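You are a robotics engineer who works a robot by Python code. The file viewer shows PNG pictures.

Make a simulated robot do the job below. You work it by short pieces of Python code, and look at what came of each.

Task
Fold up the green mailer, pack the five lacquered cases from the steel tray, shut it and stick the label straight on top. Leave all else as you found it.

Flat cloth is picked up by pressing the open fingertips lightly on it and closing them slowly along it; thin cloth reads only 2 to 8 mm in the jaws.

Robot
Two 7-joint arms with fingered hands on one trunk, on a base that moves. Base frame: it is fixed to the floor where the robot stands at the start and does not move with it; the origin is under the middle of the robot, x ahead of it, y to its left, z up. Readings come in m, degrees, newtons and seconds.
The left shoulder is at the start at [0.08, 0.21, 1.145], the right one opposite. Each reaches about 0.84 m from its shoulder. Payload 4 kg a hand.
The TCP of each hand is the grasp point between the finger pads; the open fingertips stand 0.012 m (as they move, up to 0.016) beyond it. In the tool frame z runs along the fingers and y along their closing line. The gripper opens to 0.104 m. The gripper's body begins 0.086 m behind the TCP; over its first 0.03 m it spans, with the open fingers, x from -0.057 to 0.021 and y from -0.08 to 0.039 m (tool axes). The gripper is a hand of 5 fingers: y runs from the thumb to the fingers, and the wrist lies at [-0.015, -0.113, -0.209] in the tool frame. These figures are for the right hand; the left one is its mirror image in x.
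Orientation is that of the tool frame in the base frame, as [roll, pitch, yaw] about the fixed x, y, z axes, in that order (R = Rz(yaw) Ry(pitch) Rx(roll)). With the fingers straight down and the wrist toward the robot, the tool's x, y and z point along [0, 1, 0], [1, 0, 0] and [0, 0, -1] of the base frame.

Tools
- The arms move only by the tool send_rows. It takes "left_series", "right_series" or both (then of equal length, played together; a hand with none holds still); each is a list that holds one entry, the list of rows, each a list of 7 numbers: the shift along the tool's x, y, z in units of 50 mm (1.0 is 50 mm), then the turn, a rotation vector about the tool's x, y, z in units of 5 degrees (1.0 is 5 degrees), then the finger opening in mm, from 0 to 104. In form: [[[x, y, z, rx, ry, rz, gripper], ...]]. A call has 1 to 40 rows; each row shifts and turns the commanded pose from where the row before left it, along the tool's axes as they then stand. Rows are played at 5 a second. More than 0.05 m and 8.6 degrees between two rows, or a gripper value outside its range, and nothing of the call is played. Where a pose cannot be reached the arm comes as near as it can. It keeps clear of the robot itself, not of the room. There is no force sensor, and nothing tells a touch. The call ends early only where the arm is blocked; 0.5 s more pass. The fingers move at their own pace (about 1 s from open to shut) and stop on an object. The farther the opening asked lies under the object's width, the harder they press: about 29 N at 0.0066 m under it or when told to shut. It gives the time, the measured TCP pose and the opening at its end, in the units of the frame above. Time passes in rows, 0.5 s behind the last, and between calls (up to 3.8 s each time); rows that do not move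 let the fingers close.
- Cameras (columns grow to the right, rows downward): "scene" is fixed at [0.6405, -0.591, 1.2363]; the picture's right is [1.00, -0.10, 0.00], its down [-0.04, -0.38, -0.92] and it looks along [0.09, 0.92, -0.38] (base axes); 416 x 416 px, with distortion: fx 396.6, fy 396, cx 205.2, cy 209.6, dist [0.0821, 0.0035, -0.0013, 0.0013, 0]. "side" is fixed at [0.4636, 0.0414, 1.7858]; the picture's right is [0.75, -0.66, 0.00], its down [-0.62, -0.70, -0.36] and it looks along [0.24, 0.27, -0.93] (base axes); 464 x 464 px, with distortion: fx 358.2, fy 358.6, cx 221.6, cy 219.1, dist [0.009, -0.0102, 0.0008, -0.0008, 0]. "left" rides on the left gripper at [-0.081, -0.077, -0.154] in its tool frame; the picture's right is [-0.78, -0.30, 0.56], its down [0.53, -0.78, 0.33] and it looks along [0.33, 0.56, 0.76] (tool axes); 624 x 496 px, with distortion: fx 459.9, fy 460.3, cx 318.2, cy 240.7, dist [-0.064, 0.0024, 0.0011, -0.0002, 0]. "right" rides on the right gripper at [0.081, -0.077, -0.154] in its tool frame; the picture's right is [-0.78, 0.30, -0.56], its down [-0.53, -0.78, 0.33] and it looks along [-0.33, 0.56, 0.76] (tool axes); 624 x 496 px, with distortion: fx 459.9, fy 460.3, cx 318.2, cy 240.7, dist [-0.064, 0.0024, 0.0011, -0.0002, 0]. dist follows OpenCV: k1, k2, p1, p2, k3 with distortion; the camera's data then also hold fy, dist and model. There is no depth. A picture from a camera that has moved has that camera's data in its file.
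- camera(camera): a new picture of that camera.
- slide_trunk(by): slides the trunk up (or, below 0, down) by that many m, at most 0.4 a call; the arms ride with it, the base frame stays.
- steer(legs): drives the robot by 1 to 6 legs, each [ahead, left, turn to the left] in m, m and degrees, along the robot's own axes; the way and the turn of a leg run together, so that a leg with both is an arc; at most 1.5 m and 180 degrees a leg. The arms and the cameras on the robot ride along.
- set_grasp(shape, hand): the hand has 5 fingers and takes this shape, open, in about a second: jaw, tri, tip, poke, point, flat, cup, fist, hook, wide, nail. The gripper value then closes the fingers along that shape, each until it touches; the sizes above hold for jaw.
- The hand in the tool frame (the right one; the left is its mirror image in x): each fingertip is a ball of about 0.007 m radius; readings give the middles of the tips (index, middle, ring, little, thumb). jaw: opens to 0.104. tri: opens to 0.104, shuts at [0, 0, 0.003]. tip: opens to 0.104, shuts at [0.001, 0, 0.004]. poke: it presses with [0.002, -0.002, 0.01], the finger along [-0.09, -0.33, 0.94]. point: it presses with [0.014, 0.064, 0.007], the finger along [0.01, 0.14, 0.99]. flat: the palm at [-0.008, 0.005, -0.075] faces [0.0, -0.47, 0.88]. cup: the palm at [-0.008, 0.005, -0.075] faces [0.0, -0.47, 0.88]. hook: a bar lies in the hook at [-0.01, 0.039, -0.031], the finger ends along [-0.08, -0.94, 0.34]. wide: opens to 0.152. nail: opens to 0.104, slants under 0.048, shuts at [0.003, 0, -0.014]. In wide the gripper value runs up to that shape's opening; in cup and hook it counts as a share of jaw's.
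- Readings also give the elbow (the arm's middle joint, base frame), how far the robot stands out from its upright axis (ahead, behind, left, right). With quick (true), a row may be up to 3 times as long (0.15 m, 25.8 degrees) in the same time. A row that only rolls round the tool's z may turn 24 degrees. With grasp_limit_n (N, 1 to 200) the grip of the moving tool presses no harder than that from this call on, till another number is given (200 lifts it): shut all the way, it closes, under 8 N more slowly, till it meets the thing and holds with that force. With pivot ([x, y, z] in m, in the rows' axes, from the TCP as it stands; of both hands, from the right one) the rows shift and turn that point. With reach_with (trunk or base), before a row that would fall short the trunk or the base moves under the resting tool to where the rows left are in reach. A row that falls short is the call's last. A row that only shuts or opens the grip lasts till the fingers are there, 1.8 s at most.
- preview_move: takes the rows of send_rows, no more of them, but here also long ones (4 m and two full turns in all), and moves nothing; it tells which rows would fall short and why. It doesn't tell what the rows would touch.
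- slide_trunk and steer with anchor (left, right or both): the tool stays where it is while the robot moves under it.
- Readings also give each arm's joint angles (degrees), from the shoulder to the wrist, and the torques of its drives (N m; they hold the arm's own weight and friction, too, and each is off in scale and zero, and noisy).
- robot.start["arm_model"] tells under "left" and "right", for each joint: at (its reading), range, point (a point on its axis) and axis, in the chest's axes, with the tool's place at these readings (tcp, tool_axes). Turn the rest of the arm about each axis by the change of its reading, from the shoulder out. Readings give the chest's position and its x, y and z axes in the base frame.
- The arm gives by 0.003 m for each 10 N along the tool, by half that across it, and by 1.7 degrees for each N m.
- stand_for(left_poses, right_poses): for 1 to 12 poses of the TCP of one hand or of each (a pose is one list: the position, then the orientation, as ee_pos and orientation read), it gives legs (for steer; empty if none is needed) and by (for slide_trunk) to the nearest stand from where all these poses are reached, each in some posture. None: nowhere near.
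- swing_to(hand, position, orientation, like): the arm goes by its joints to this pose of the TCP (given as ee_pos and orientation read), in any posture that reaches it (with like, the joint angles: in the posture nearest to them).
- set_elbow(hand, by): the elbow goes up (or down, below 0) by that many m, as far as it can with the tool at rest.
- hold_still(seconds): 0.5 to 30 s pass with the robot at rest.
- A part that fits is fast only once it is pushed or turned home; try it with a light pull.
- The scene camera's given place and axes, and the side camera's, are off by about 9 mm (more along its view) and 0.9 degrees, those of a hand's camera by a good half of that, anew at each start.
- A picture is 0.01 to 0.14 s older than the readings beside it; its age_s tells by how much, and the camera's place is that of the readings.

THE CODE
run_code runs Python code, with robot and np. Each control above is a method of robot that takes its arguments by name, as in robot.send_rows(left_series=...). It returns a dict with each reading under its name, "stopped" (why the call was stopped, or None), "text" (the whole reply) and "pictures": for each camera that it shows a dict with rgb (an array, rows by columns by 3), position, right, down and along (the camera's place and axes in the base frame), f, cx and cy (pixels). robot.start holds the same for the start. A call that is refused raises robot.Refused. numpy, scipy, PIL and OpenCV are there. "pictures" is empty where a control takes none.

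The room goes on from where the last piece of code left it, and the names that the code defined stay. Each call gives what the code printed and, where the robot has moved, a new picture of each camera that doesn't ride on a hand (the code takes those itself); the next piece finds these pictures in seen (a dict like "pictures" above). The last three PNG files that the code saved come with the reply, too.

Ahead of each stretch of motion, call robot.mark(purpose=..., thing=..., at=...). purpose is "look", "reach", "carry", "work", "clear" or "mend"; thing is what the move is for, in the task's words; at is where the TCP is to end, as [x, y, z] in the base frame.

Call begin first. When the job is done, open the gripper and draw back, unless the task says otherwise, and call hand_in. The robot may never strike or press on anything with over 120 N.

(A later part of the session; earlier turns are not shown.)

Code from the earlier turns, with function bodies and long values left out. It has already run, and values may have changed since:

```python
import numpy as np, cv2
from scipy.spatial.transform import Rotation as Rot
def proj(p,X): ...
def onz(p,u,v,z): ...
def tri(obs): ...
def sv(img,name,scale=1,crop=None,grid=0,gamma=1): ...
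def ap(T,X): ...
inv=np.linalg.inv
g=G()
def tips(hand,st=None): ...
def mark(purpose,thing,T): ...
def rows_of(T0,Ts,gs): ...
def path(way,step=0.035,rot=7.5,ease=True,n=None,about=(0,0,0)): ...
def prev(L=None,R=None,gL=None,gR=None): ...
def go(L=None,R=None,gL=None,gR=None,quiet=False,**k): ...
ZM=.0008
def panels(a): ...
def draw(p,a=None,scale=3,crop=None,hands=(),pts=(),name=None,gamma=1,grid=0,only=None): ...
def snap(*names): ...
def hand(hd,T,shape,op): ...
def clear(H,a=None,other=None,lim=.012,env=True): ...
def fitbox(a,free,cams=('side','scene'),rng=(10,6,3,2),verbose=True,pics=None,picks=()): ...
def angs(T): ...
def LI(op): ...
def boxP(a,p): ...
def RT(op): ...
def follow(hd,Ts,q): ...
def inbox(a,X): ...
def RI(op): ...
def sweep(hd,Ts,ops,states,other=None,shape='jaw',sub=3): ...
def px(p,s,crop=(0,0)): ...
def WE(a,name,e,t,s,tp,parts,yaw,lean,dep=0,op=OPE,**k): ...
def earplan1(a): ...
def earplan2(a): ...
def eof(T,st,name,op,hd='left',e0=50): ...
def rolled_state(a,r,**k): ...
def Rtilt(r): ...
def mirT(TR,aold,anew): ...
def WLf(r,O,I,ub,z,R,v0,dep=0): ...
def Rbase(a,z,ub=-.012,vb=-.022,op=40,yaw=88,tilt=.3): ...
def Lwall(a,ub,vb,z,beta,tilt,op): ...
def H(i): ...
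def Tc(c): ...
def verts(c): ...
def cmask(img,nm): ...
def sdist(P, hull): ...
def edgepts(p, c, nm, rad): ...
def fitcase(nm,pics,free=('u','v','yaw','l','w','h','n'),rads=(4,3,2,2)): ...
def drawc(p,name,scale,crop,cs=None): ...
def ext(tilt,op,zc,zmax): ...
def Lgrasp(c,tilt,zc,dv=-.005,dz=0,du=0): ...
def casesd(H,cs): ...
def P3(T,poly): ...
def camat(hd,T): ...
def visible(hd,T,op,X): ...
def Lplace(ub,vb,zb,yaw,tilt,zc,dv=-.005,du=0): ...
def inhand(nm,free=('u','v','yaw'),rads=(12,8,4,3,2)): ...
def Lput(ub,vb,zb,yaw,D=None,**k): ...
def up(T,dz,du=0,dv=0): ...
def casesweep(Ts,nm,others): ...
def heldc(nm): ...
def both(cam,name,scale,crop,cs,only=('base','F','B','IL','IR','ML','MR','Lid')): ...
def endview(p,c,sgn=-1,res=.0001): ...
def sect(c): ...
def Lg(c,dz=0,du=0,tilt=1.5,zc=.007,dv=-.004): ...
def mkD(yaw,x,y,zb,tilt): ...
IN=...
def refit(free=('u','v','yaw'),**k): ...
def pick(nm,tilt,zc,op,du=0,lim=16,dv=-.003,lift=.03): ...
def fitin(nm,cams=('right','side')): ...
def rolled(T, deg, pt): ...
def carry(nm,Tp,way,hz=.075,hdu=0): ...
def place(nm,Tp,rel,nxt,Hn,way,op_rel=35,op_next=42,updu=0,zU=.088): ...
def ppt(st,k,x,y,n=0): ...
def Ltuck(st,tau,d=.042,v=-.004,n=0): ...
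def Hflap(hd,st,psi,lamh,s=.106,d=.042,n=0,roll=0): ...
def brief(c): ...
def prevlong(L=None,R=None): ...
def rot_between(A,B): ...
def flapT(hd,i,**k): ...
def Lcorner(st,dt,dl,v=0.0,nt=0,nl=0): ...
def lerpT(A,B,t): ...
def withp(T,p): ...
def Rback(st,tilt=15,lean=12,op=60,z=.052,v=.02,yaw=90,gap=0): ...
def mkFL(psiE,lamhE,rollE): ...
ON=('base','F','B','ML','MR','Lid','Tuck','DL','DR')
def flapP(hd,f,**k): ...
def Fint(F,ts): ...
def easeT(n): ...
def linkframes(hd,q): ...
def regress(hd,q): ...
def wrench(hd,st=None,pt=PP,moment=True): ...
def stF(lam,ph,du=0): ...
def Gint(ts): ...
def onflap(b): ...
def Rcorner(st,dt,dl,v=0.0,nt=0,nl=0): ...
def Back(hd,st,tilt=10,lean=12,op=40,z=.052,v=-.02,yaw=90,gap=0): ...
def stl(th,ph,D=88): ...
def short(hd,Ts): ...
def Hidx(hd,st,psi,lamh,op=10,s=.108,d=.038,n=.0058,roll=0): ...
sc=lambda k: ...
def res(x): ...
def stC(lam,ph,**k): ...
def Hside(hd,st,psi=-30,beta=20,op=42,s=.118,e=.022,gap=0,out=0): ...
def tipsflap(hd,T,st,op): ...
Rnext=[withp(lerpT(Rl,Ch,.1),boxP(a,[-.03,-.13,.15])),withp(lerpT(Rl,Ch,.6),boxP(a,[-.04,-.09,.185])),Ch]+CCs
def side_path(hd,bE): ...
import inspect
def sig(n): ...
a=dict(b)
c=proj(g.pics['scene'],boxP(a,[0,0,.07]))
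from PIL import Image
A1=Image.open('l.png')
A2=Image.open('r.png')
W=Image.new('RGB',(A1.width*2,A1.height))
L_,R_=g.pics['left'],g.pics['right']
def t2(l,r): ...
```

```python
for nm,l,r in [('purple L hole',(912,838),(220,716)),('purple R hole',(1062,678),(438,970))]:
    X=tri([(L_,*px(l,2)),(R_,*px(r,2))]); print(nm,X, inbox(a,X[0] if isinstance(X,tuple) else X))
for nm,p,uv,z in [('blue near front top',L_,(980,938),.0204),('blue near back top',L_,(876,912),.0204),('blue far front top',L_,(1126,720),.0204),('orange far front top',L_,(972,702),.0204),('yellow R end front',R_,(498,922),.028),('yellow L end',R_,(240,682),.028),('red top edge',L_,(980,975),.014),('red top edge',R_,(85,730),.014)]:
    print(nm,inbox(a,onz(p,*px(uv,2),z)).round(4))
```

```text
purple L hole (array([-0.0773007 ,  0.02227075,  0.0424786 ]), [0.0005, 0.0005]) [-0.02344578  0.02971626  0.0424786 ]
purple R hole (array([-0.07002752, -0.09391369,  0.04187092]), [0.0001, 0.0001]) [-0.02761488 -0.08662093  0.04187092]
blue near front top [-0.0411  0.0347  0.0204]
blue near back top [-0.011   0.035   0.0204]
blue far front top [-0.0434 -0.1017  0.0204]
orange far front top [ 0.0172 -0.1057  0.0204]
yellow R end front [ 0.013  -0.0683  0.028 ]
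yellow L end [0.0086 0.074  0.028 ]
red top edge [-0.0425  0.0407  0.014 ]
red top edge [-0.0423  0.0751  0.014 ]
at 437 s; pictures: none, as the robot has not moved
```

```python
print(180-a['B']-a['Lid'])
for hd,be in(('left',25),('right',36)):
    T=Hside(hd,a,-22.5,be,40,s=.115); D=inv(T)@g.cmd[hd]; print(hd,(D[:3,3]*1e3).round(1),np.degrees(Rot.from_matrix(D[:3,:3]).as_rotvec()).round(1))
sA=stl(33.5,52,91)
def relaxed(hd,dpsi,st):
    be=25 if hd=='left' else 36
    return Hside(hd,st,-22.5+dpsi,be,40,s=.115)
for dps in(-10,-14,-18):
    for hd in('left','right'):
        T=relaxed(hd,dps,sA); print(dps,hd,tipsflap(hd,T,sA,40),inbox(a,ap(T,RT(40))).round(3),clear(hand(hd,T,'jaw',40),sA),short(hd,[T]))
Tc,opc,tau=Lcorner(sA,.04,.025); print(opc,tau,inbox(a,Tc[:3,3]))
print(clear(hand('right',Tc,'jaw',opc),sA,other=hand('left',relaxed('left',-14,sA),'jaw',40),lim=.03))
print([ (angs(T[:3,:3]) if False else angs(T)) for T in Rnext[:3]])
```

```text
37.979813473902325
left [ 1.7 -0.7  0.5] [-0.6  0.5  1.8]
right [-0.1 -1.   1.2] [-1.2 -1.  -1.3]
-10 left [110.2  36.3  11.4] [-0.031  0.118  0.1  ] {'Lid': ('i3', 0.0), 'DL': ('t3', 2.8)} ok
-10 right [111.   35.9  12.1] [-0.032 -0.119  0.101] {'Lid': ('i3', 0.0), 'DR': ('t3', 3.5)} ok
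-14 left [110.2  33.9  14.4] [-0.03   0.121  0.102] {'Lid': ('i3', 0.0), 'DL': ('t3', 5.8)} ok
-14 right [111.   33.4  15. ] [-0.031 -0.122  0.103] {'Lid': ('i3', 0.0), 'DR': ('t3', 6.5)} ok
-18 left [110.2  31.3  17.2] [-0.029  0.124  0.104] {'Lid': ('i3', 0.0), 'DL': ('t3', 8.5)} ok
-18 right [111.   30.7  17.8] [-0.029 -0.125  0.105] {'Lid': ('i3', 0.0), 'DR': ('t3', 9.2)} ok
51.02681815537237 -0.482828787210388 [-4.69627359e-02  4.59430671e-18  1.47010631e-01]
{'Lid': ('m3', 0.6), 'Tuck': ('t3', -0.1)}
[(67, 50, 27), (29, 17, 18), (6, -1, 0)]
at 437 s; pictures: scene, side
```

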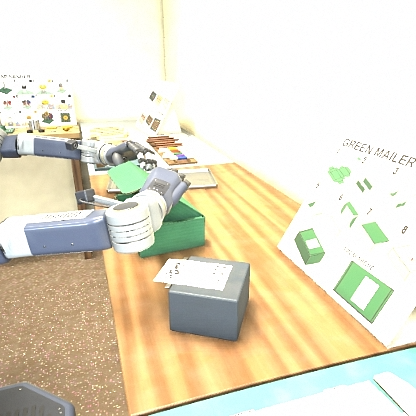

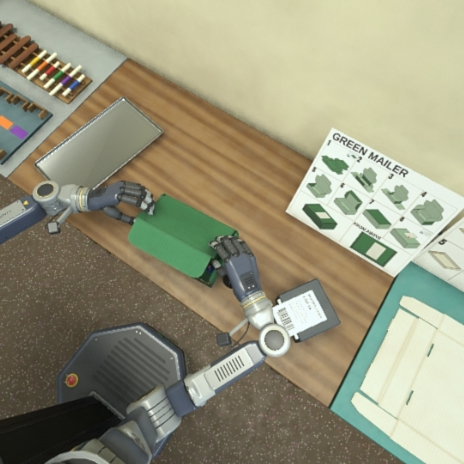

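```python
sA=stl(33.5,52,88)
TLa=relaxed('left',-13,sA); TRa=relaxed('right',-13,sA)
nA=4
LA=path([g.cmd['left'],TLa],n=nA,about=LI(40)); RA=path([g.cmd['right'],TRa],n=nA,about=RI(40))
Tc,opc,tau=Lcorner(sA,.04,.025,v=-.005)
v1=withp(lerpT(TRa,Tc,.12),boxP(a,[-.026,-.125,.150])); v2=withp(lerpT(TRa,Tc,.62),boxP(a,[-.036,-.080,.183]))
hov=up(Tc,.02)
RB=path([TRa,v1,v2,hov]); print(len(RB),angs(TRa))
ops=list(np.linspace(40,opc,len(RB)))
sweep('right',[TRa]+RB,[40]+ops,sA,other=hand('left',TLa,'jaw',40))
for T,o in zip(RB,ops): print(inbox(a,T[:3,3]).round(3),angs(T),clear(hand('right',T,'jaw',o),sA,other=hand('left',TLa,'jaw',40),lim=.015))
prev(L=LA+[TLa]*len(RB),R=RA+RB,gL=40,gR=[40]*nA+ops)
print(follow('right',RA+RB,g.st['right_joint angles']))
```

```text
12 (67, 43, 9)
{'Lid': ('i3', 0.0, 0), 'DR': ('t3', 4.0, 0)}
[-0.022 -0.115  0.133] (64, 42, 10) {'Lid': ('i3', 7.1), 'DR': ('t3', 12.2)}
[-0.026 -0.125  0.15 ] (59, 38, 11) {}
[-0.029 -0.122  0.16 ] (53, 34, 11) {}
[-0.031 -0.116  0.169] (47, 29, 12) {}
[-0.032 -0.106  0.176] (41, 24, 11) {'Lid': ('t3', 14.1), 'Tuck': ('t3', 14.1)}
[-0.034 -0.095  0.181] (35, 20, 11) {}
[-0.036 -0.083  0.183] (29, 16, 9) {}
[-0.038 -0.069  0.182] (23, 11, 8) {}
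[-0.041 -0.052  0.18 ] (17, 7, 6) {}
[-0.043 -0.031  0.175] (12, 4, 3) {}
[-0.046 -0.014  0.17 ] (8, 1, 1) {}
[-0.047 -0.005  0.167] (6, 0, 0) {}
preview: every row is in reach
left fingertips at the last pose, as now bent (base frame): [[0.557, 0.408, 0.96], [0.569, 0.42, 0.955], [0.58, 0.431, 0.953], [0.589, 0.447, 0.958], [0.527, 0.435, 0.921]]
right fingertips at the last pose, as now bent (base frame): [[0.577, 0.326, 0.984], [0.583, 0.31, 0.984], [0.589, 0.295, 0.987], [0.596, 0.28, 1.0], [0.527, 0.303, 0.986]]
(array([ -17.50934105,   34.30277662,  -17.70345085,  107.88354221,
         -7.55198118, -108.29505982,   24.8565783 ]), np.float64(0.0), 7)
at 437 s; pictures: scene, side
```

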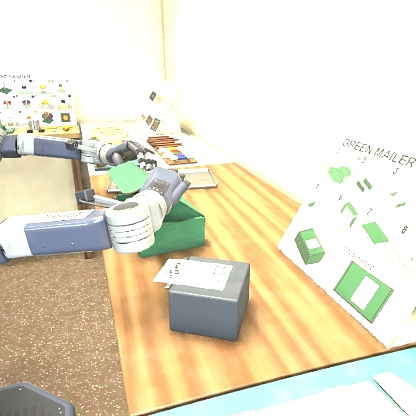

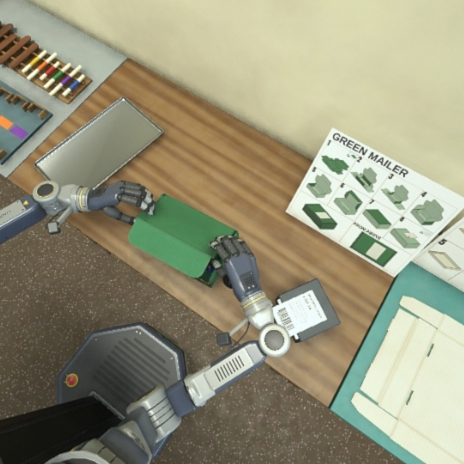

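```python
mark('work','lid of the green mailer',TRa)
r=go(L=LA,R=RA,gL=40,gR=40)
snap()
def views(a,tag=''):
    c=proj(g.pics['side'],boxP(a,[0,0,.07]))
    draw(g.pics['side'],a,4,(int(c[0]-90),int(c[1]-90),int(c[0]+90),int(c[1]+90)),name='s1.png',only=ON)
    c=proj(g.pics['scene'],boxP(a,[0,0,.07]))
    draw(g.pics['scene'],a,5,(int(c[0]-80),int(c[1]-80),int(c[0]+80),int(c[1]+64)),name='s2.png',only=ON)
    draw(g.pics['left'],a,1,None,name='l.png',only=ON);draw(g.pics['right'],a,1,None,name='r.png',only=ON)
    A1=Image.open('l.png');A2=Image.open('r.png');W=Image.new('RGB',(A1.width*2,A1.height));W.paste(A1,(0,0));W.paste(A2,(A1.width,0))
    B1=Image.open('s1.png');B2=Image.open('s2.png');V=Image.new('RGB',(B1.width+B2.width,720));V.paste(B1,(0,0));V.paste(B2,(B1.width,0))
    import os
    for f in('s1.png','s2.png','l.png','r.png'): os.remove(f)
    V.save('fx.png');W.save('lr.png')
views(sA)
print(wrench('left'),wrench('right'))
```

```text
t 438.0 stopped None chest [-0.557  0.004  0.394]
left tcp [-0.0793  0.0985  0.1198] err [ 0.1 -0.5 -2.5] [-0.4 -0.4  0.2] gap 0.041 q [72.6, 49.3, -96.9, 88.2, -44.1, 44.2, 105.0] elbow [-0.431  0.434  0.2  ]
   tips [[-0.0702, 0.0795, 0.1377], [-0.0561, 0.0869, 0.1339], [-0.0423, 0.0949, 0.1309], [-0.0303, 0.1098, 0.1358], [-0.0926, 0.1116, 0.099]]
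   tool tips [[-0.0056, 0.0269, 0.0032], [0.0107, 0.0274, 0.0023], [0.0269, 0.028, 0.0004], [0.0421, 0.0295, -0.0121], [0.0004, -0.0279, 0.0024]] tau [0.41, 6.98, 3.84, 4.0, 0.53, 0.17, -0.09]
right tcp [-0.059  -0.1123  0.1243] err [0.4 0.7 1. ] [-0.  -0.1 -0.2] gap 0.0395 q [2.6, 22.1, 22.4, 82.4, 73.3, -95.5, -68.6] elbow [-0.388 -0.205  0.109]
   tips [[-0.0531, -0.0911, 0.1398], [-0.0376, -0.0975, 0.1376], [-0.0233, -0.1053, 0.1384], [-0.011, -0.1181, 0.1463], [-0.0701, -0.128, 0.1034]]
   tool tips [[0.0055, 0.026, 0.0043], [-0.0114, 0.0266, 0.0041], [-0.0273, 0.0279, 0.0007], [-0.0422, 0.0301, -0.0116], [0.0005, -0.0283, 0.0024]] tau [0.41, 9.9, -0.44, 5.37, 1.33, 0.34, -0.16]
(array([-1.5,  1.5, -0.9]), array([ 0.34, -0.02,  0.12])) (array([-1.3,  0.2, -0.4]), array([ 0.06, -0.09, -0.3 ]))
at 438 s; pictures: scene, side, fx.png, lr.png
```

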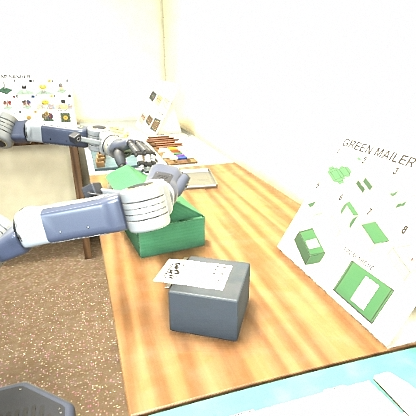

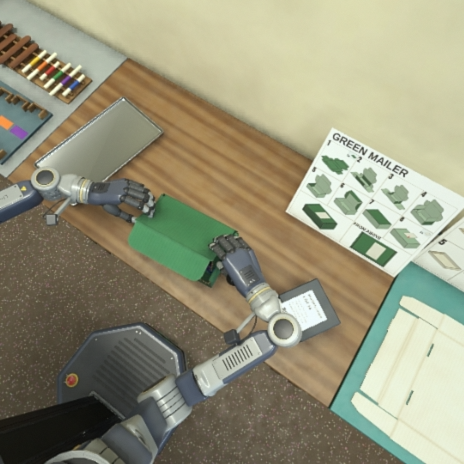

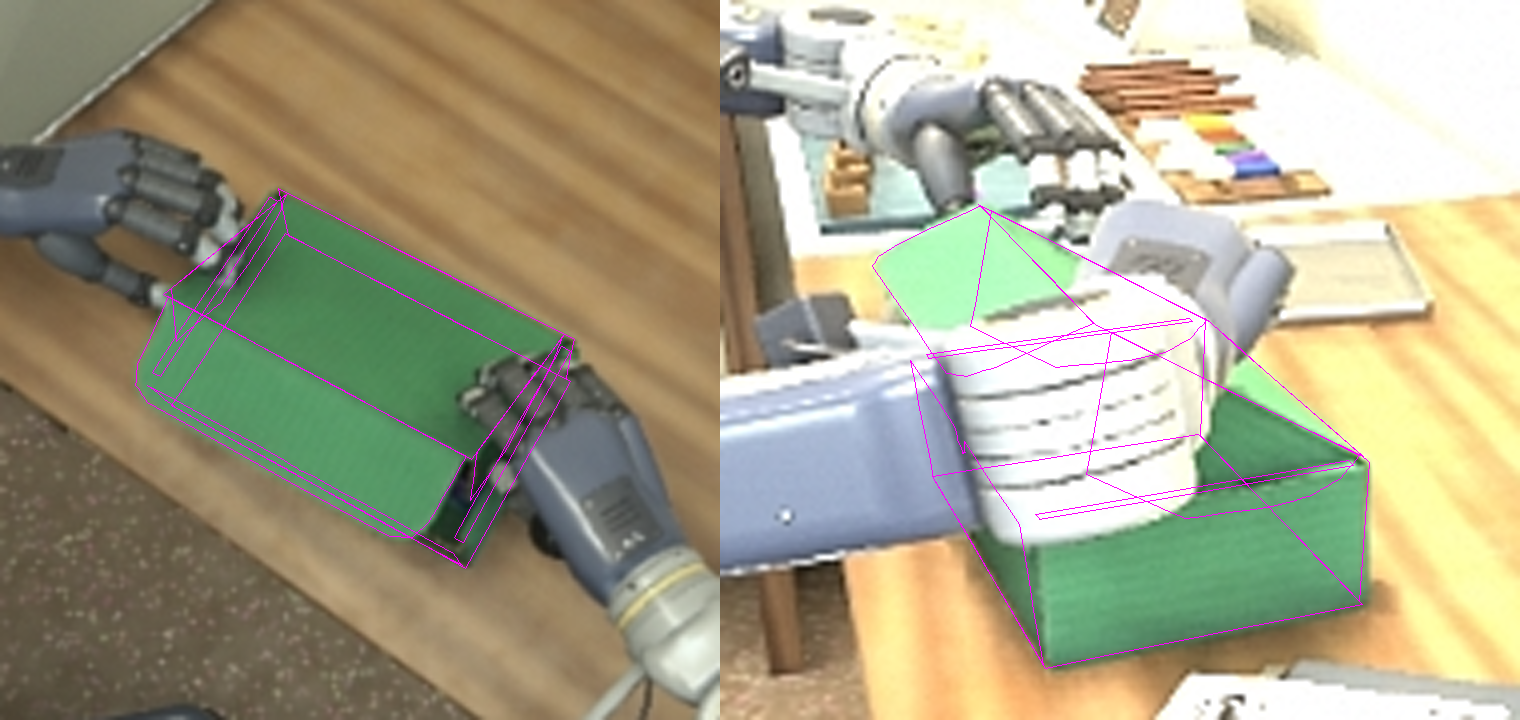

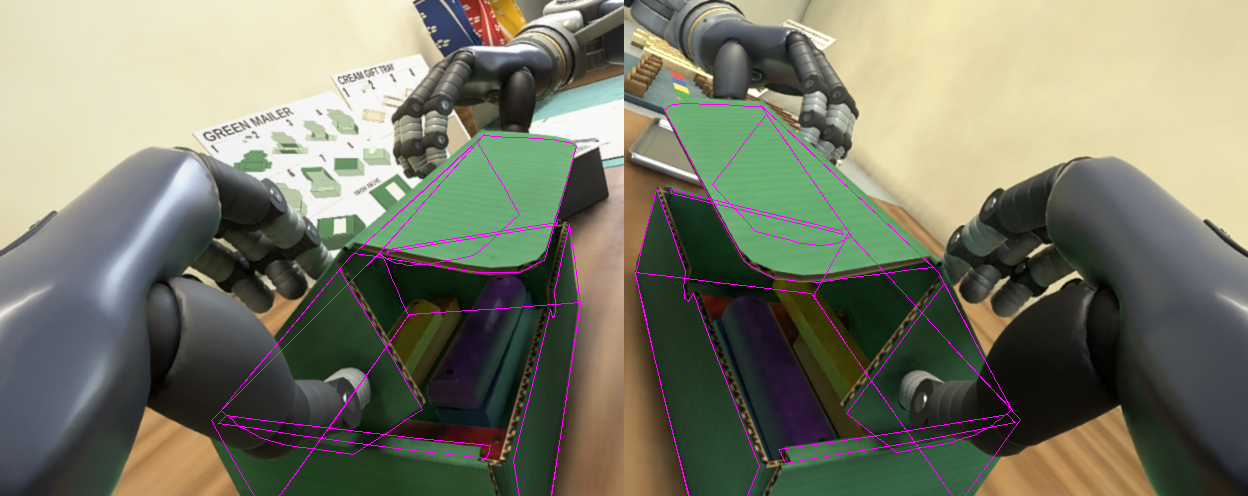

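```python
mark('reach','front tuck flap of the lid',Tc)
r=go(R=RB,gR=ops)
snap(); views(sA)
b=fitbox(sA,['u','v','yaw','Lid','Tuck','B'])
```

```text
t 440.8 stopped None chest [-0.558  0.005  0.395]
right tcp [-0.0958 -0.015   0.1678] err [ 1.5 -0.4  0.8] [-0.2 -0.1  0. ] gap 0.0499 q [-27.1, 33.4, -5.5, 108.0, -13.4, -107.4, 18.8] elbow [-0.345 -0.141  0.13 ]
   tips [[-0.0648, -0.0056, 0.1631], [-0.0628, -0.0231, 0.1642], [-0.0596, -0.0385, 0.1689], [-0.0562, -0.054, 0.1802], [-0.1287, -0.0183, 0.1659]]
   tool tips [[0.0063, 0.0318, 0.0045], [-0.0113, 0.032, 0.0034], [-0.027, 0.0337, -0.0012], [-0.0428, 0.0354, -0.0125], [-0.0001, -0.0331, 0.0021]] tau [0.96, 11.33, -0.19, 4.27, -0.24, 0.92, -0.25]
fit {'u': (-50.3, 0.1), 'v': (-7.5, 0.2), 'yaw': (5.7, 0.1), 'Lid': (59.4, 0.2), 'Tuck': (52.1, 0.8), 'B': (86.9, 0.2)} [('side', 248, 0.55), ('scene', 358, 0.48)]
at 441 s; pictures: scene, side, fx.png, lr.png
```

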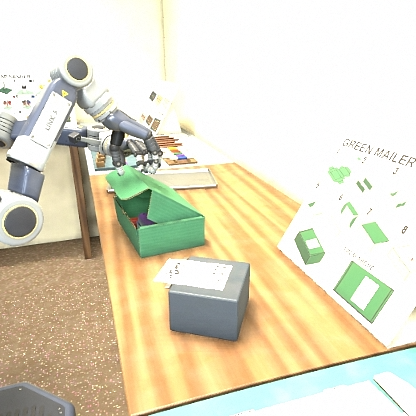

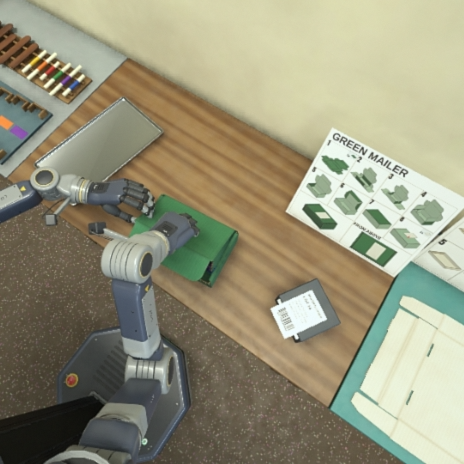

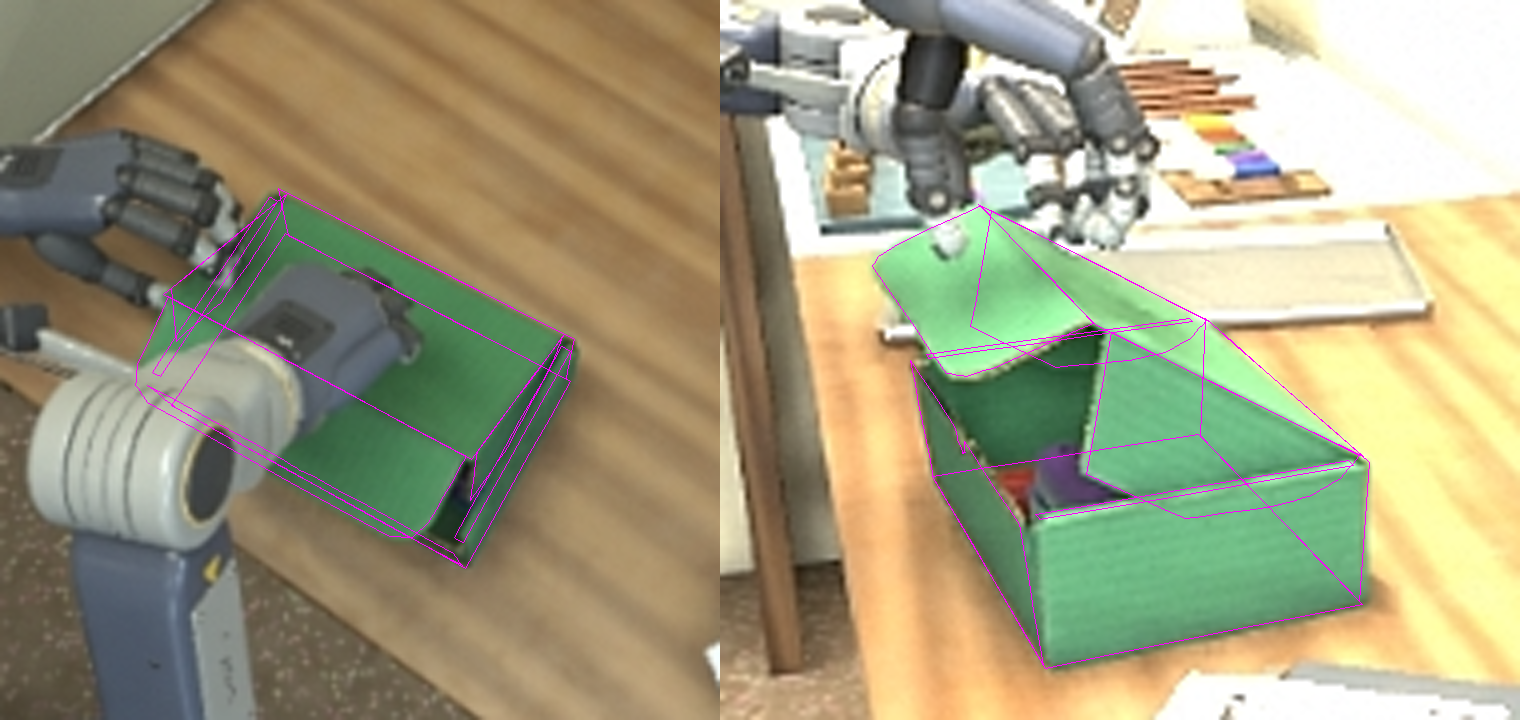

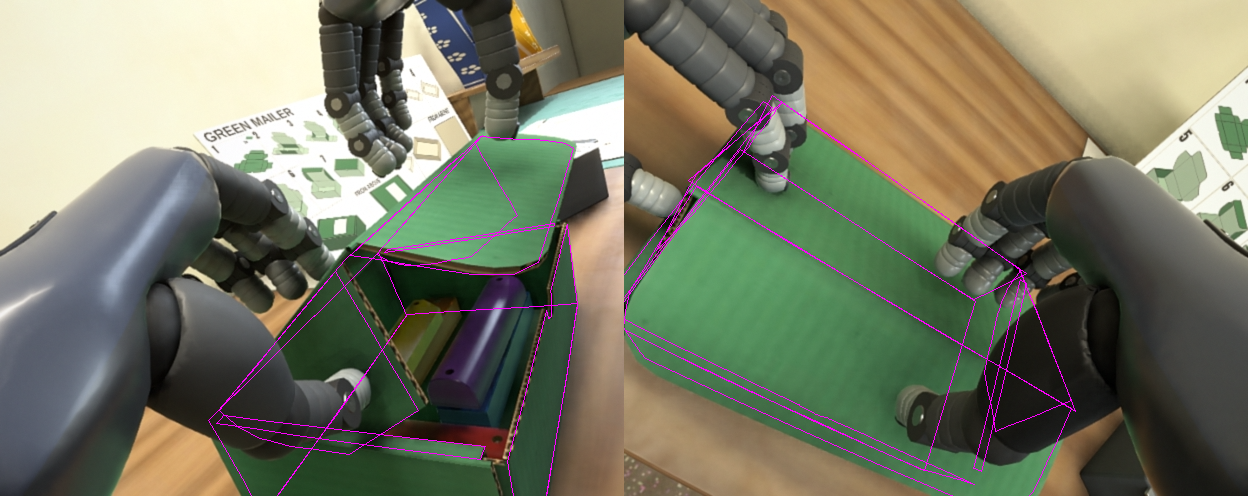

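```python
a=dict(b); a['v']=-0.005
pn=panels(a)
print(np.round(pn['Tuck'][1],4).tolist()); print(np.round(pn['DL'][1],4).tolist()); print(np.round(pn['F'][1],4).tolist())
from scipy.optimize import brentq
def Lc2(st,dt,op=50,v=-.005,nt=0,nl=0):
    dl=brentq(lambda d: Lcorner(st,dt,d,v,nt,nl)[1]-op,0.0,.08); T,o,tau=Lcorner(st,dt,dl,v,nt,nl); return T,dl,tau
for th,ph,dt in[(32.5,53,.04),(32,66,.04),(31,80,.04),(29,92,.04),(27,97,.04),(23,97,.038),(18,96,.033)]:
    st=stl(th,ph); T,dl,tau=Lc2(st,dt)
    print(th,ph,round(dl,4),round(tau,1),'tip',inbox(a,ppt(st,'Tuck',.351,0,.0008))[[0,2]].round(4),'thumb',inbox(a,ap(T,RT(50)))[[0,2]].round(4),clear(hand('right',T,'jaw',50),st),short('right',[T]))
print('wall top inner',inbox(a,ppt(a,'F',-.0748-.069,0,-.0008)))
TB=Back('left',a,tilt=10,lean=12,op=30,v=.015); print(inbox(a,TB[:3,3]),angs(TB))
print(inbox(a,ap(TB,np.array([LI(30),RT(30)]))).round(4))
print(clear(hand('left',TB,'jaw',30),a,other=hand('right',Lc2(stl(32,53),.04)[0],'jaw',50),lim=.04))
print(clear(hand('left',TB,'jaw',30),a,other=hand('right',Lc2(stl(18,96),.033)[0],'jaw',50),lim=.04))
```

```text
[[0.2885, -0.104], [0.2885, 0.104], [0.333, 0.102], [0.345, 0.097], [0.351, 0.085], [0.351, -0.085], [0.345, -0.097], [0.333, -0.102]]
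[[0.146, 0.1075], [0.149, 0.121], [0.158, 0.134], [0.173, 0.146], [0.208, 0.167], [0.26, 0.167], [0.281, 0.1075]]
[[-0.0748, -0.115], [-0.0748, 0.115], [-0.143, 0.115], [-0.143, 0.01], [-0.136, 0.007], [-0.133, 0.0], [-0.136, -0.007], [-0.143, -0.01], [-0.143, -0.115]]
32.5 53 0.0239 1.7 tip [-0.1022  0.1264] thumb [-0.0837  0.1413] {'Lid': ('m3', 0.6), 'Tuck': ('t3', -0.1)} ok
32 66 0.0262 9.0 tip [-0.0963  0.1122] thumb [-0.0818  0.131 ] {'Lid': ('i3', 0.6), 'Tuck': ('t3', -0.2)} ok
31 80 0.0306 15.7 tip [-0.087   0.0977] thumb [-0.0779  0.1196] {'Lid': ('m3', 0.6), 'Tuck': ('t3', -0.3)} ok
29 92 0.0363 20.7 tip [-0.077   0.0846] thumb [-0.0734  0.1081] {'Lid': ('i3', 0.6), 'Tuck': ('t3', -0.4)} ok
27 97 0.0393 23.3 tip [-0.0724  0.077 ] thumb [-0.0717  0.1008] {'Lid': ('i3', 0.6), 'Tuck': ('t3', -0.4)} ok
23 97 0.0413 24.7 tip [-0.0725  0.0665] thumb [-0.073   0.0921] {'Lid': ('i3', 0.6), 'Tuck': ('t3', -0.4)} ok
18 96 0.0448 23.6 tip [-0.0727  0.0536] thumb [-0.0739  0.084 ] {'F': ('t3', 9.5), 'Lid': ('i3', 0.6), 'Tuck': ('t3', -0.4)} ok
wall top inner [-7.97765769e-02 -3.50671640e-19  6.96249496e-02]
[0.09177098 0.03736036 0.05114882] (-84, 10, -12)
[[0.0859 0.015  0.0523]
 [0.0904 0.0596 0.0447]]
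{'base': ('t3', 38.3), 'B': ('i3', 0.5), 'Lid': ('i2', 2.1), 'eBL': ('t2', 34.1), 'OL': ('t2', 36.3), 'ML': ('t2', 32.7), 'IL': ('t2', 32.7), 'DL': ('t2', 27.6), 'table': ('t3', 36.6)}
{'base': ('t3', 38.3), 'B': ('i3', 0.5), 'Lid': ('i2', 2.1), 'eBL': ('t2', 34.1), 'OL': ('t2', 36.3), 'ML': ('t2', 32.7), 'IL': ('t2', 32.7), 'DL': ('t2', 27.6), 'table': ('t3', 36.6)}
at 441 s; pictures: scene, side
```

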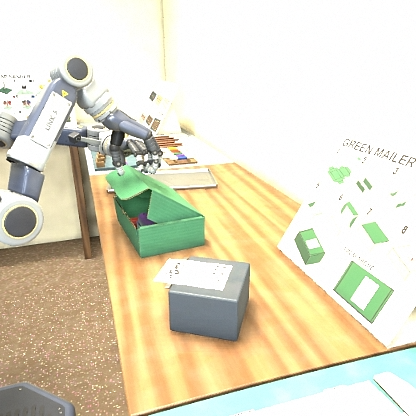

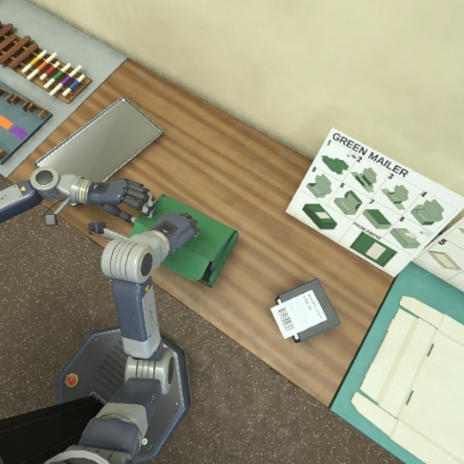

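```python
s0=stl(32.5,53); T0,dl,tau=Lc2(s0,.04,v=0.0)
HR0=hand('right',T0,'jaw',50)
for v_,yw in[(.015,90),(0,86),(-.012,85),(-.02,85)]:
    TB=Back('left',a,tilt=10,lean=12,op=40,v=v_,yaw=yw)
    w1=withp(lerpT(TLa,TB,.12),boxP(a,[-.012,.128,.145])); w2=withp(lerpT(TLa,TB,.45),boxP(a,[.055,.122,.150])); w3=withp(lerpT(TLa,TB,.9),boxP(a,[.108,.055,.10]))
    pre=up(TB,.008,.012)
    LB=path([TLa,w1,w2,w3,pre])
    Y=ap(inv(panels(a)['B'][0]),ap(TB,np.array([LI(40),RT(40)])))
    print(v_,yw,np.round(np.c_[Y[:,0]-.0748,Y[:,1],ZM-Y[:,2]],4).tolist(),len(LB),short('left',LB+[TB]),follow('left',LB+[TB],g.st['left_joint angles']))
    sweep('left',LB,40,s0,other=HR0)
    print(clear(hand('left',TB,'jaw',40),a,other=HR0,lim=.02))
```

```text
0.015 90 [[0.052, 0.015, 0.0083], [0.043, 0.0694, 0.013]] 10 ok (array([ 11.15084568,  72.81866548, -89.0700779 ,  23.82076588,
       -47.73776811,  73.600943  , 100.04927362]), np.float64(0.0), 14)
{}
{'B': ('i3', 0.5), 'Lid': ('i2', 2.1)}
0 86 [[0.052, 0.0, 0.0083], [0.0436, 0.0547, 0.0092]] 10 ok (array([ 12.98131576,  72.82352028, -90.34965052,  30.39670996,
       -48.99503318,  67.30189207, 106.61768162]), np.float64(0.0), 23)
{}
{'B': ('i3', 0.6), 'Lid': ('t2', 2.1)}
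-0.012 85 [[0.052, -0.012, 0.0083], [0.0437, 0.0427, 0.0083]] 10 ok (array([ 12.05179748,  72.89233593, -90.57248723,  31.08254572,
       -49.23715647,  65.43214638, 108.56018935]), np.float64(0.0), 23)
{}
{'B': ('t3', 0.0), 'Lid': ('t2', 1.0)}
-0.02 85 [[0.052, -0.02, 0.0083], [0.0437, 0.0347, 0.0083]] 10 ok (array([ 10.79916473,  72.92015005, -90.40225519,  30.27757718,
       -49.16375209,  65.12430184, 108.83785382]), np.float64(0.0), 22)
{}
{'B': ('t3', 0.0), 'Lid': ('t2', 1.0)}
at 441 s; pictures: scene, side
```

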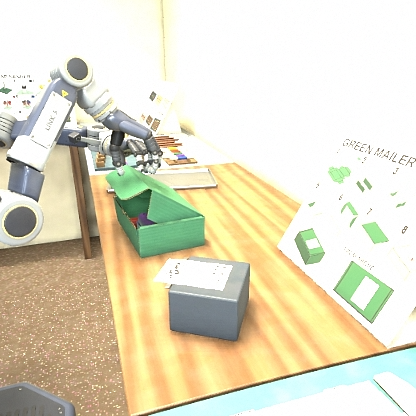

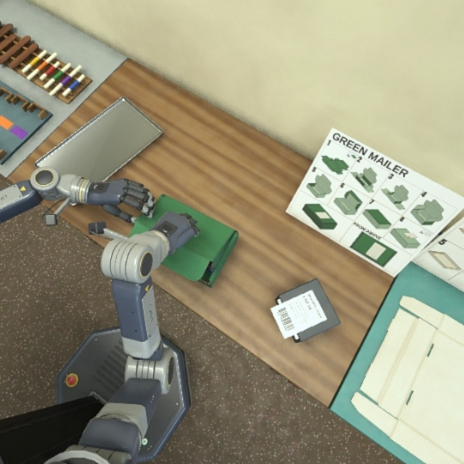

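```python
TB=Back('left',a,tilt=10,lean=12,op=40,v=-.015,yaw=85.3)
w1=withp(lerpT(TLa,TB,.12),boxP(a,[-.012,.128,.145])); w2=withp(lerpT(TLa,TB,.45),boxP(a,[.055,.122,.150])); w3=withp(lerpT(TLa,TB,.9),boxP(a,[.108,.055,.10]))
pre=up(TB,.008,.012); LB=path([TLa,w1,w2,w3,pre])
RD=path([g.cmd['right'],T0],n=3)
Ls=[TLa]*4+LB; Rs=RD+[T0]*(len(Ls)-3)
r=robot.preview_move(left_series=[rows_of(g.cmd['left'],Ls,[40]*len(Ls))],right_series=[rows_of(g.cmd['right'],Rs,[opc]*len(Rs))]); print(r['text'][:200])
if 'short' not in r['text']:
    mark('reach','lid and back wall of the green mailer',T0)
    r=go(L=Ls,R=Rs,gL=40,gR=opc)
    snap(); b=fitbox(s0,['u','v','yaw','Lid','Tuck','B']); views(b)
```

```text
every row is in reach
left fingertips at the last pose, as now bent (base frame): [[0.693, 0.347, 0.88], [0.709, 0.354, 0.878], [0.724, 0.36, 0.878], [0.74, 0.367, 0.887], [0.676, 0.399, 0.872]]
right
t 444.2 stopped None chest [-0.558  0.003  0.393]
left tcp [0.0488 0.0165 0.0571] err [-0.6  0.1 -1.7] [ 0.1 -0.1 -0.1] gap 0.0407 q [9.3, 74.8, -92.4, 26.4, -45.5, 67.3, 106.8] elbow [-0.196  0.279  0.315]
   tips [[0.0485, -0.0111, 0.0592], [0.0644, -0.0085, 0.0568], [0.0805, -0.0059, 0.0555], [0.0976, -0.0023, 0.0647], [0.0429, 0.0431, 0.0505]]
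   tool tips [[-0.0056, 0.0269, 0.0032], [0.0107, 0.0274, 0.0023], [0.0269, 0.028, 0.0004], [0.0421, 0.0295, -0.0121], [0.0004, -0.0279, 0.0024]] tau [-0.34, 16.15, 3.42, 0.62, 1.02, 0.07, -0.03]
right tcp [-0.0985 -0.0096  0.1447] err [ 2.4  0.4 -0.2] [-0.1  0.1 -0. ] gap 0.05 q [-27.9, 28.0, -6.6, 109.3, -14.9, -101.9, 21.1] elbow [-0.374 -0.151  0.121]
   tips [[-0.0674, -0.0002, 0.1411], [-0.0638, -0.0188, 0.1405], [-0.0624, -0.0332, 0.1469], [-0.0594, -0.0487, 0.1583], [-0.1318, -0.0131, 0.1394]]
   tool tips [[0.0063, 0.0318, 0.0045], [-0.0126, 0.0335, 0.0052], [-0.027, 0.0337, -0.0012], [-0.0428, 0.0354, -0.0125], [-0.0002, -0.0336, 0.0044]] tau [0.57, 9.84, -0.34, 3.94, -0.31, 0.78, -0.25]
fit {'u': (-50.3, 0.1), 'v': (-7.1, 0.2), 'yaw': (5.7, 0.1), 'Lid': (60.2, 0.2), 'Tuck': (55.7, 0.8), 'B': (86.8, 0.2)} [('side', 278, 0.99), ('scene', 360, 0.5)]
at 444 s; pictures: scene, side, fx.png, lr.png
```

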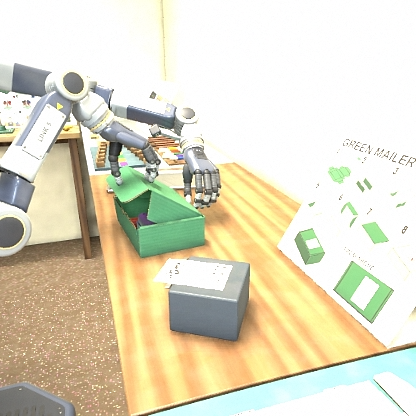

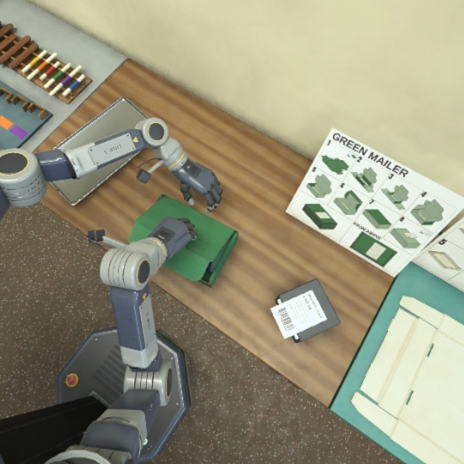

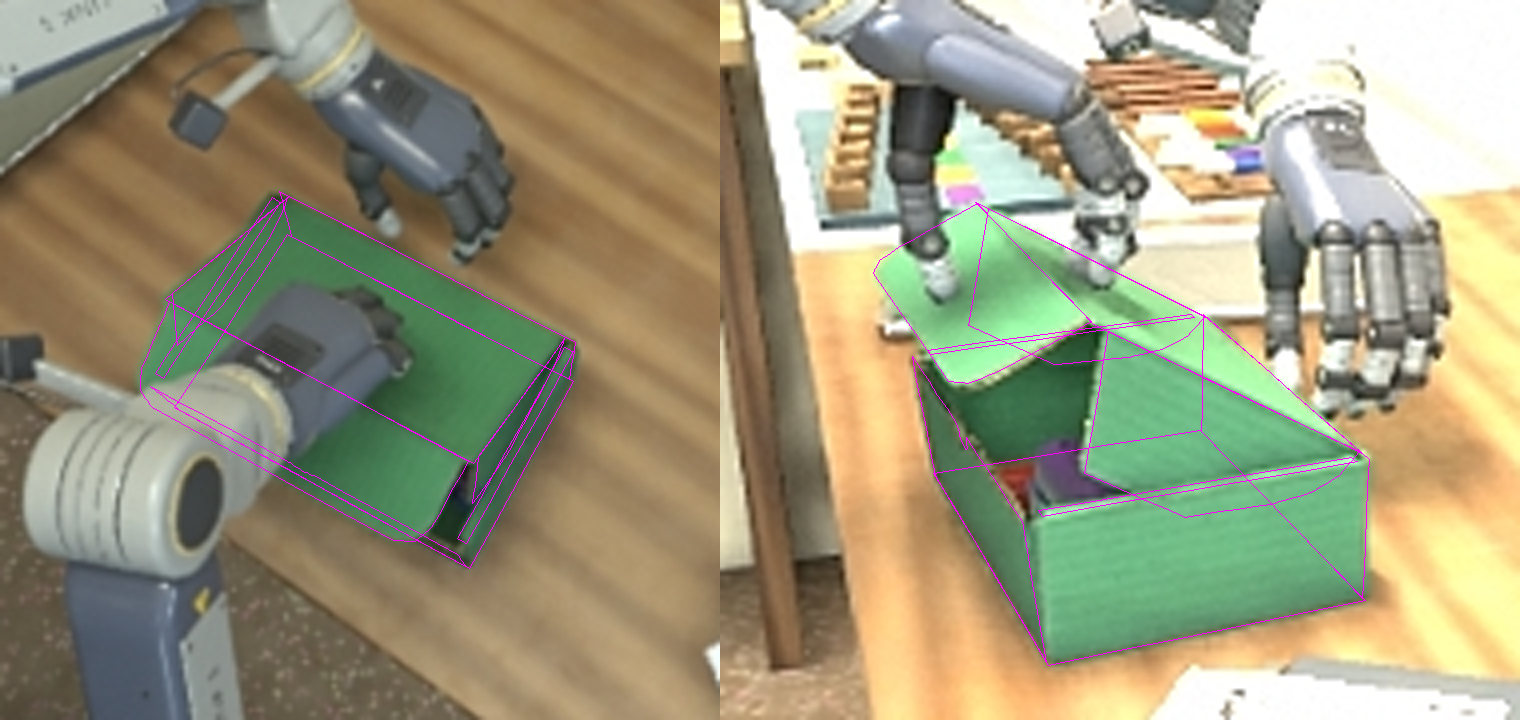

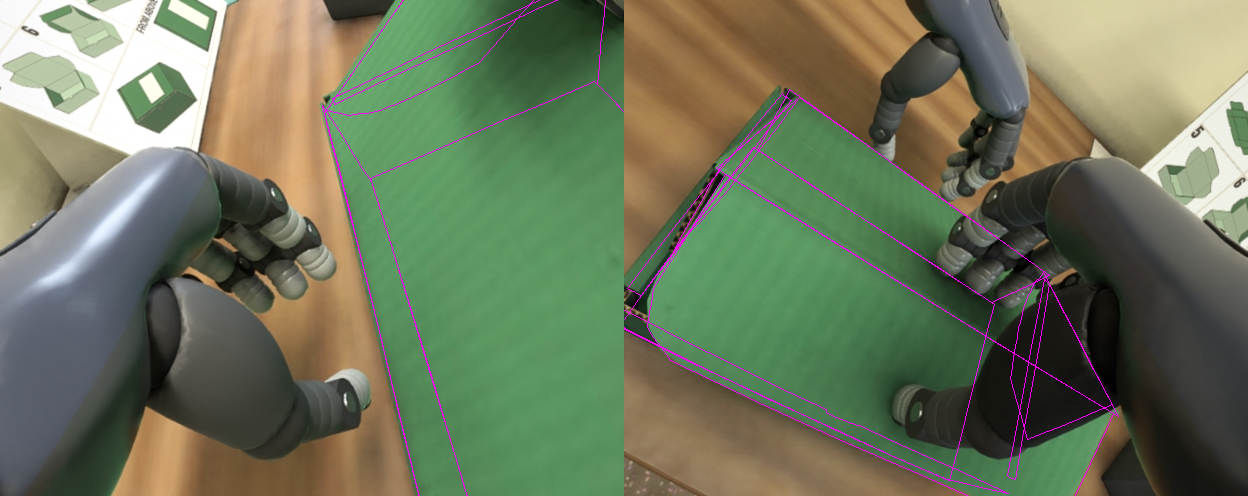

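```python
keys=[(32.5,53,.04),(32,66,.04),(31,80,.04),(29.3,92,.04),(27.5,98,.04)]
K=np.array(keys); tt=np.r_[0,np.cumsum(np.abs(np.diff(K[:,1]))+3*np.abs(np.diff(K[:,0])))]; tt/=tt[-1]
n=8; es=easeT(n)
sts=[[np.interp(t,tt,K[:,i]) for i in range(3)] for t in es]
RF=[Lc2(stl(th,ph),dt,op=50,v=0.0)[0] for th,ph,dt in sts]
LF=path([g.cmd['left'],TB],n=3)
Rs=[T0]*2+RF; Ls=LF+[TB]*(len(Rs)-3)
r=robot.preview_move(left_series=[rows_of(g.cmd['left'],Ls,[40]*len(Ls))],right_series=[rows_of(g.cmd['right'],Rs,[opc]*len(Rs))]); print(r['text'][:60])
if 'short' not in r['text']:
    mark('work','front tuck flap of the lid',RF[-1])
    r=go(L=Ls,R=Rs,gL=40,gR=opc)
    snap(); b=fitbox(stl(27.5,96),['u','v','yaw','Lid','Tuck','B','F']); views(b); print(wrench('left'),wrench('right'))
```

```text
every row is in reach
left fingertips at the last pose, as n
t 446.7 stopped None chest [-0.558  0.004  0.394]
left tcp [0.0371 0.0165 0.0501] err [-0.3  0.  -0.7] [ 0.1 -0.2 -0.1] gap 0.0407 q [12.1, 73.9, -93.4, 31.9, -46.4, 64.5, 108.2] elbow [-0.203  0.291  0.31 ]
   tips [[0.0367, -0.0111, 0.0522], [0.0527, -0.0086, 0.0499], [0.0688, -0.0059, 0.0485], [0.0858, -0.0024, 0.0577], [0.0312, 0.043, 0.0435]]
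   tool tips [[-0.0056, 0.0269, 0.0032], [0.0107, 0.0274, 0.0023], [0.0269, 0.028, 0.0004], [0.0421, 0.0295, -0.0121], [0.0004, -0.0279, 0.0024]] tau [-0.48, 15.47, 3.51, 1.1, 0.97, 0.16, 0.05]
right tcp [-0.0929 -0.0089  0.118 ] err [-1.4  0.1  1.1] [-0.2  0.5 -0.1] gap 0.0529 q [-28.6, 7.5, -11.3, 114.5, -29.9, -70.6, 31.1] elbow [-0.463 -0.201  0.095]
   tips [[-0.0625, 0.0003, 0.1259], [-0.0598, -0.0167, 0.1265], [-0.0597, -0.0328, 0.1319], [-0.0609, -0.0488, 0.1431], [-0.1235, -0.0118, 0.1006]]
   tool tips [[0.0063, 0.0318, 0.0045], [-0.0109, 0.033, 0.0044], [-0.027, 0.0337, -0.0012], [-0.0428, 0.0354, -0.0125], [0.0002, -0.035, 0.0044]] tau [1.62, 7.48, 0.41, 4.45, -0.67, 1.26, -0.23]
fit {'u': (-48.2, 0.1), 'v': (-7.2, 0.2), 'yaw': (6.1, 0.1), 'Lid': (66.6, 0.3), 'Tuck': (86.8, 1.1), 'B': (86.6, 0.2), 'F': (91.2, 0.7)} [('side', 295, 0.98), ('scene', 330, 0.51)]
(array([ 0.4, -0.4,  0.3]), array([ 0.44,  0.15, -0.13])) (array([ 5.3, -1.1, -2.7]), array([0.19, 0.15, 0.34]))
at 447 s; pictures: scene, side, fx.png, lr.png
```

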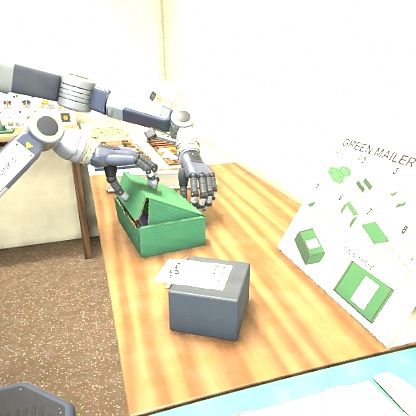

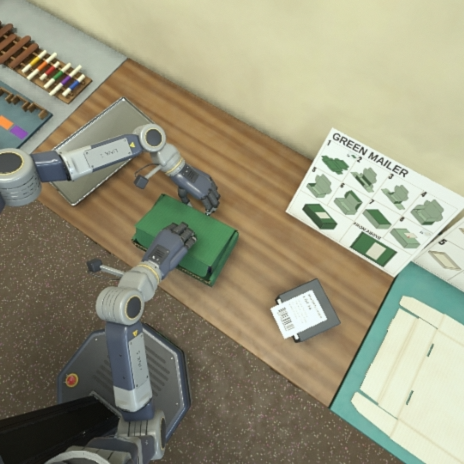

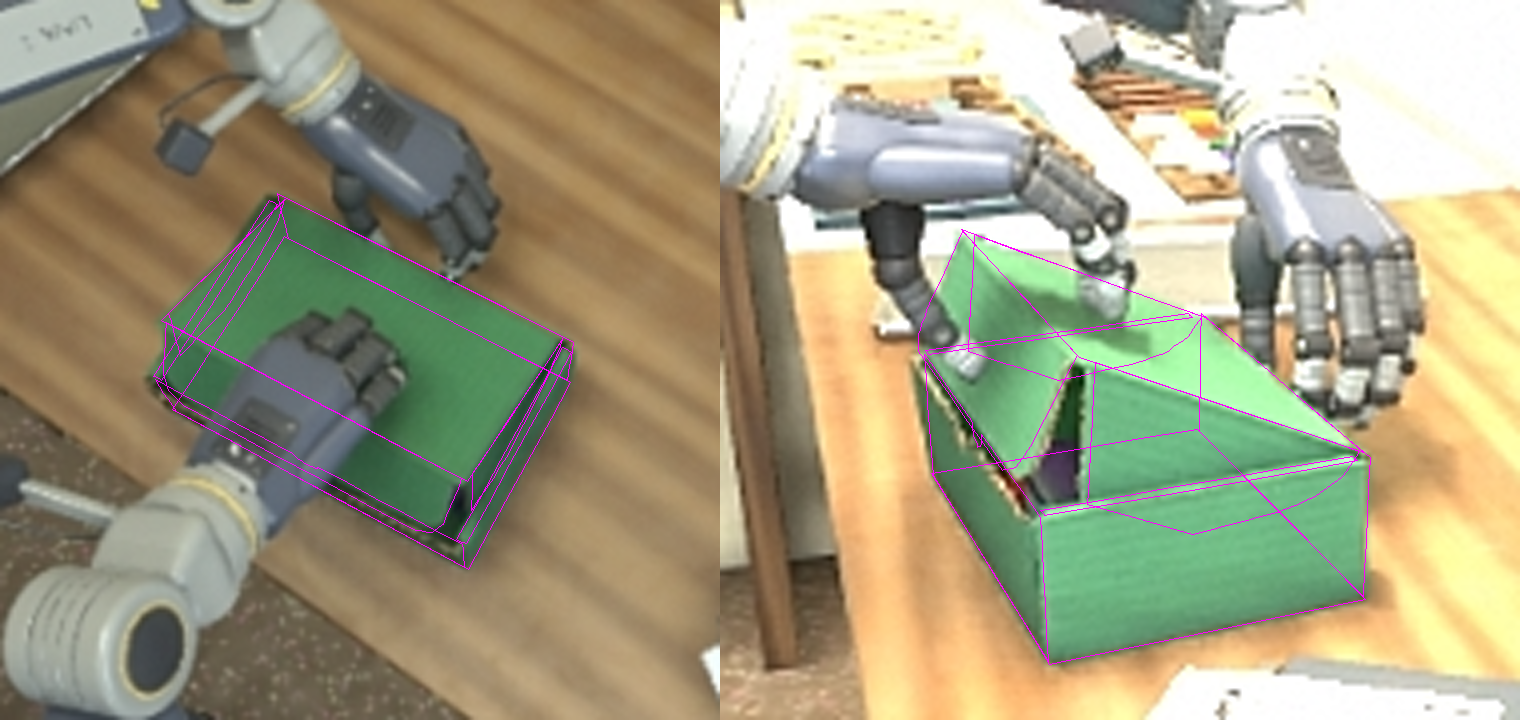

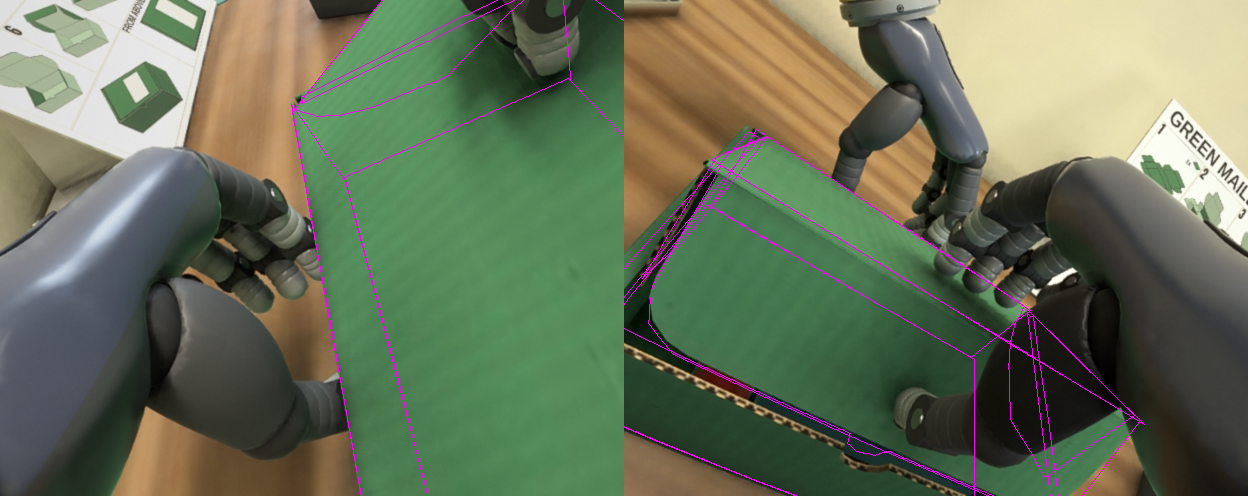

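```python
b['F']=85.2; b['v']=-.005
c=proj(g.pics['scene'],boxP(a,[-.06,-.05,.09]))
crop=(int(c[0]-30),int(c[1]-35),int(c[0]+30),int(c[1]+30)); print(crop)
sv(g.pics['scene']['rgb'],'s2.png',14,crop)
draw(g.pics['right'],b,2,None,name='r.png',only=ON,gamma=.7)
b2=dict(b,Tuck=90); draw(g.pics['scene'],b2,14,crop,name='s3.png',only=ON)
```

```text
(105, 172, 165, 237)
at 447 s; pictures: s2.png, r.png, s3.png
```

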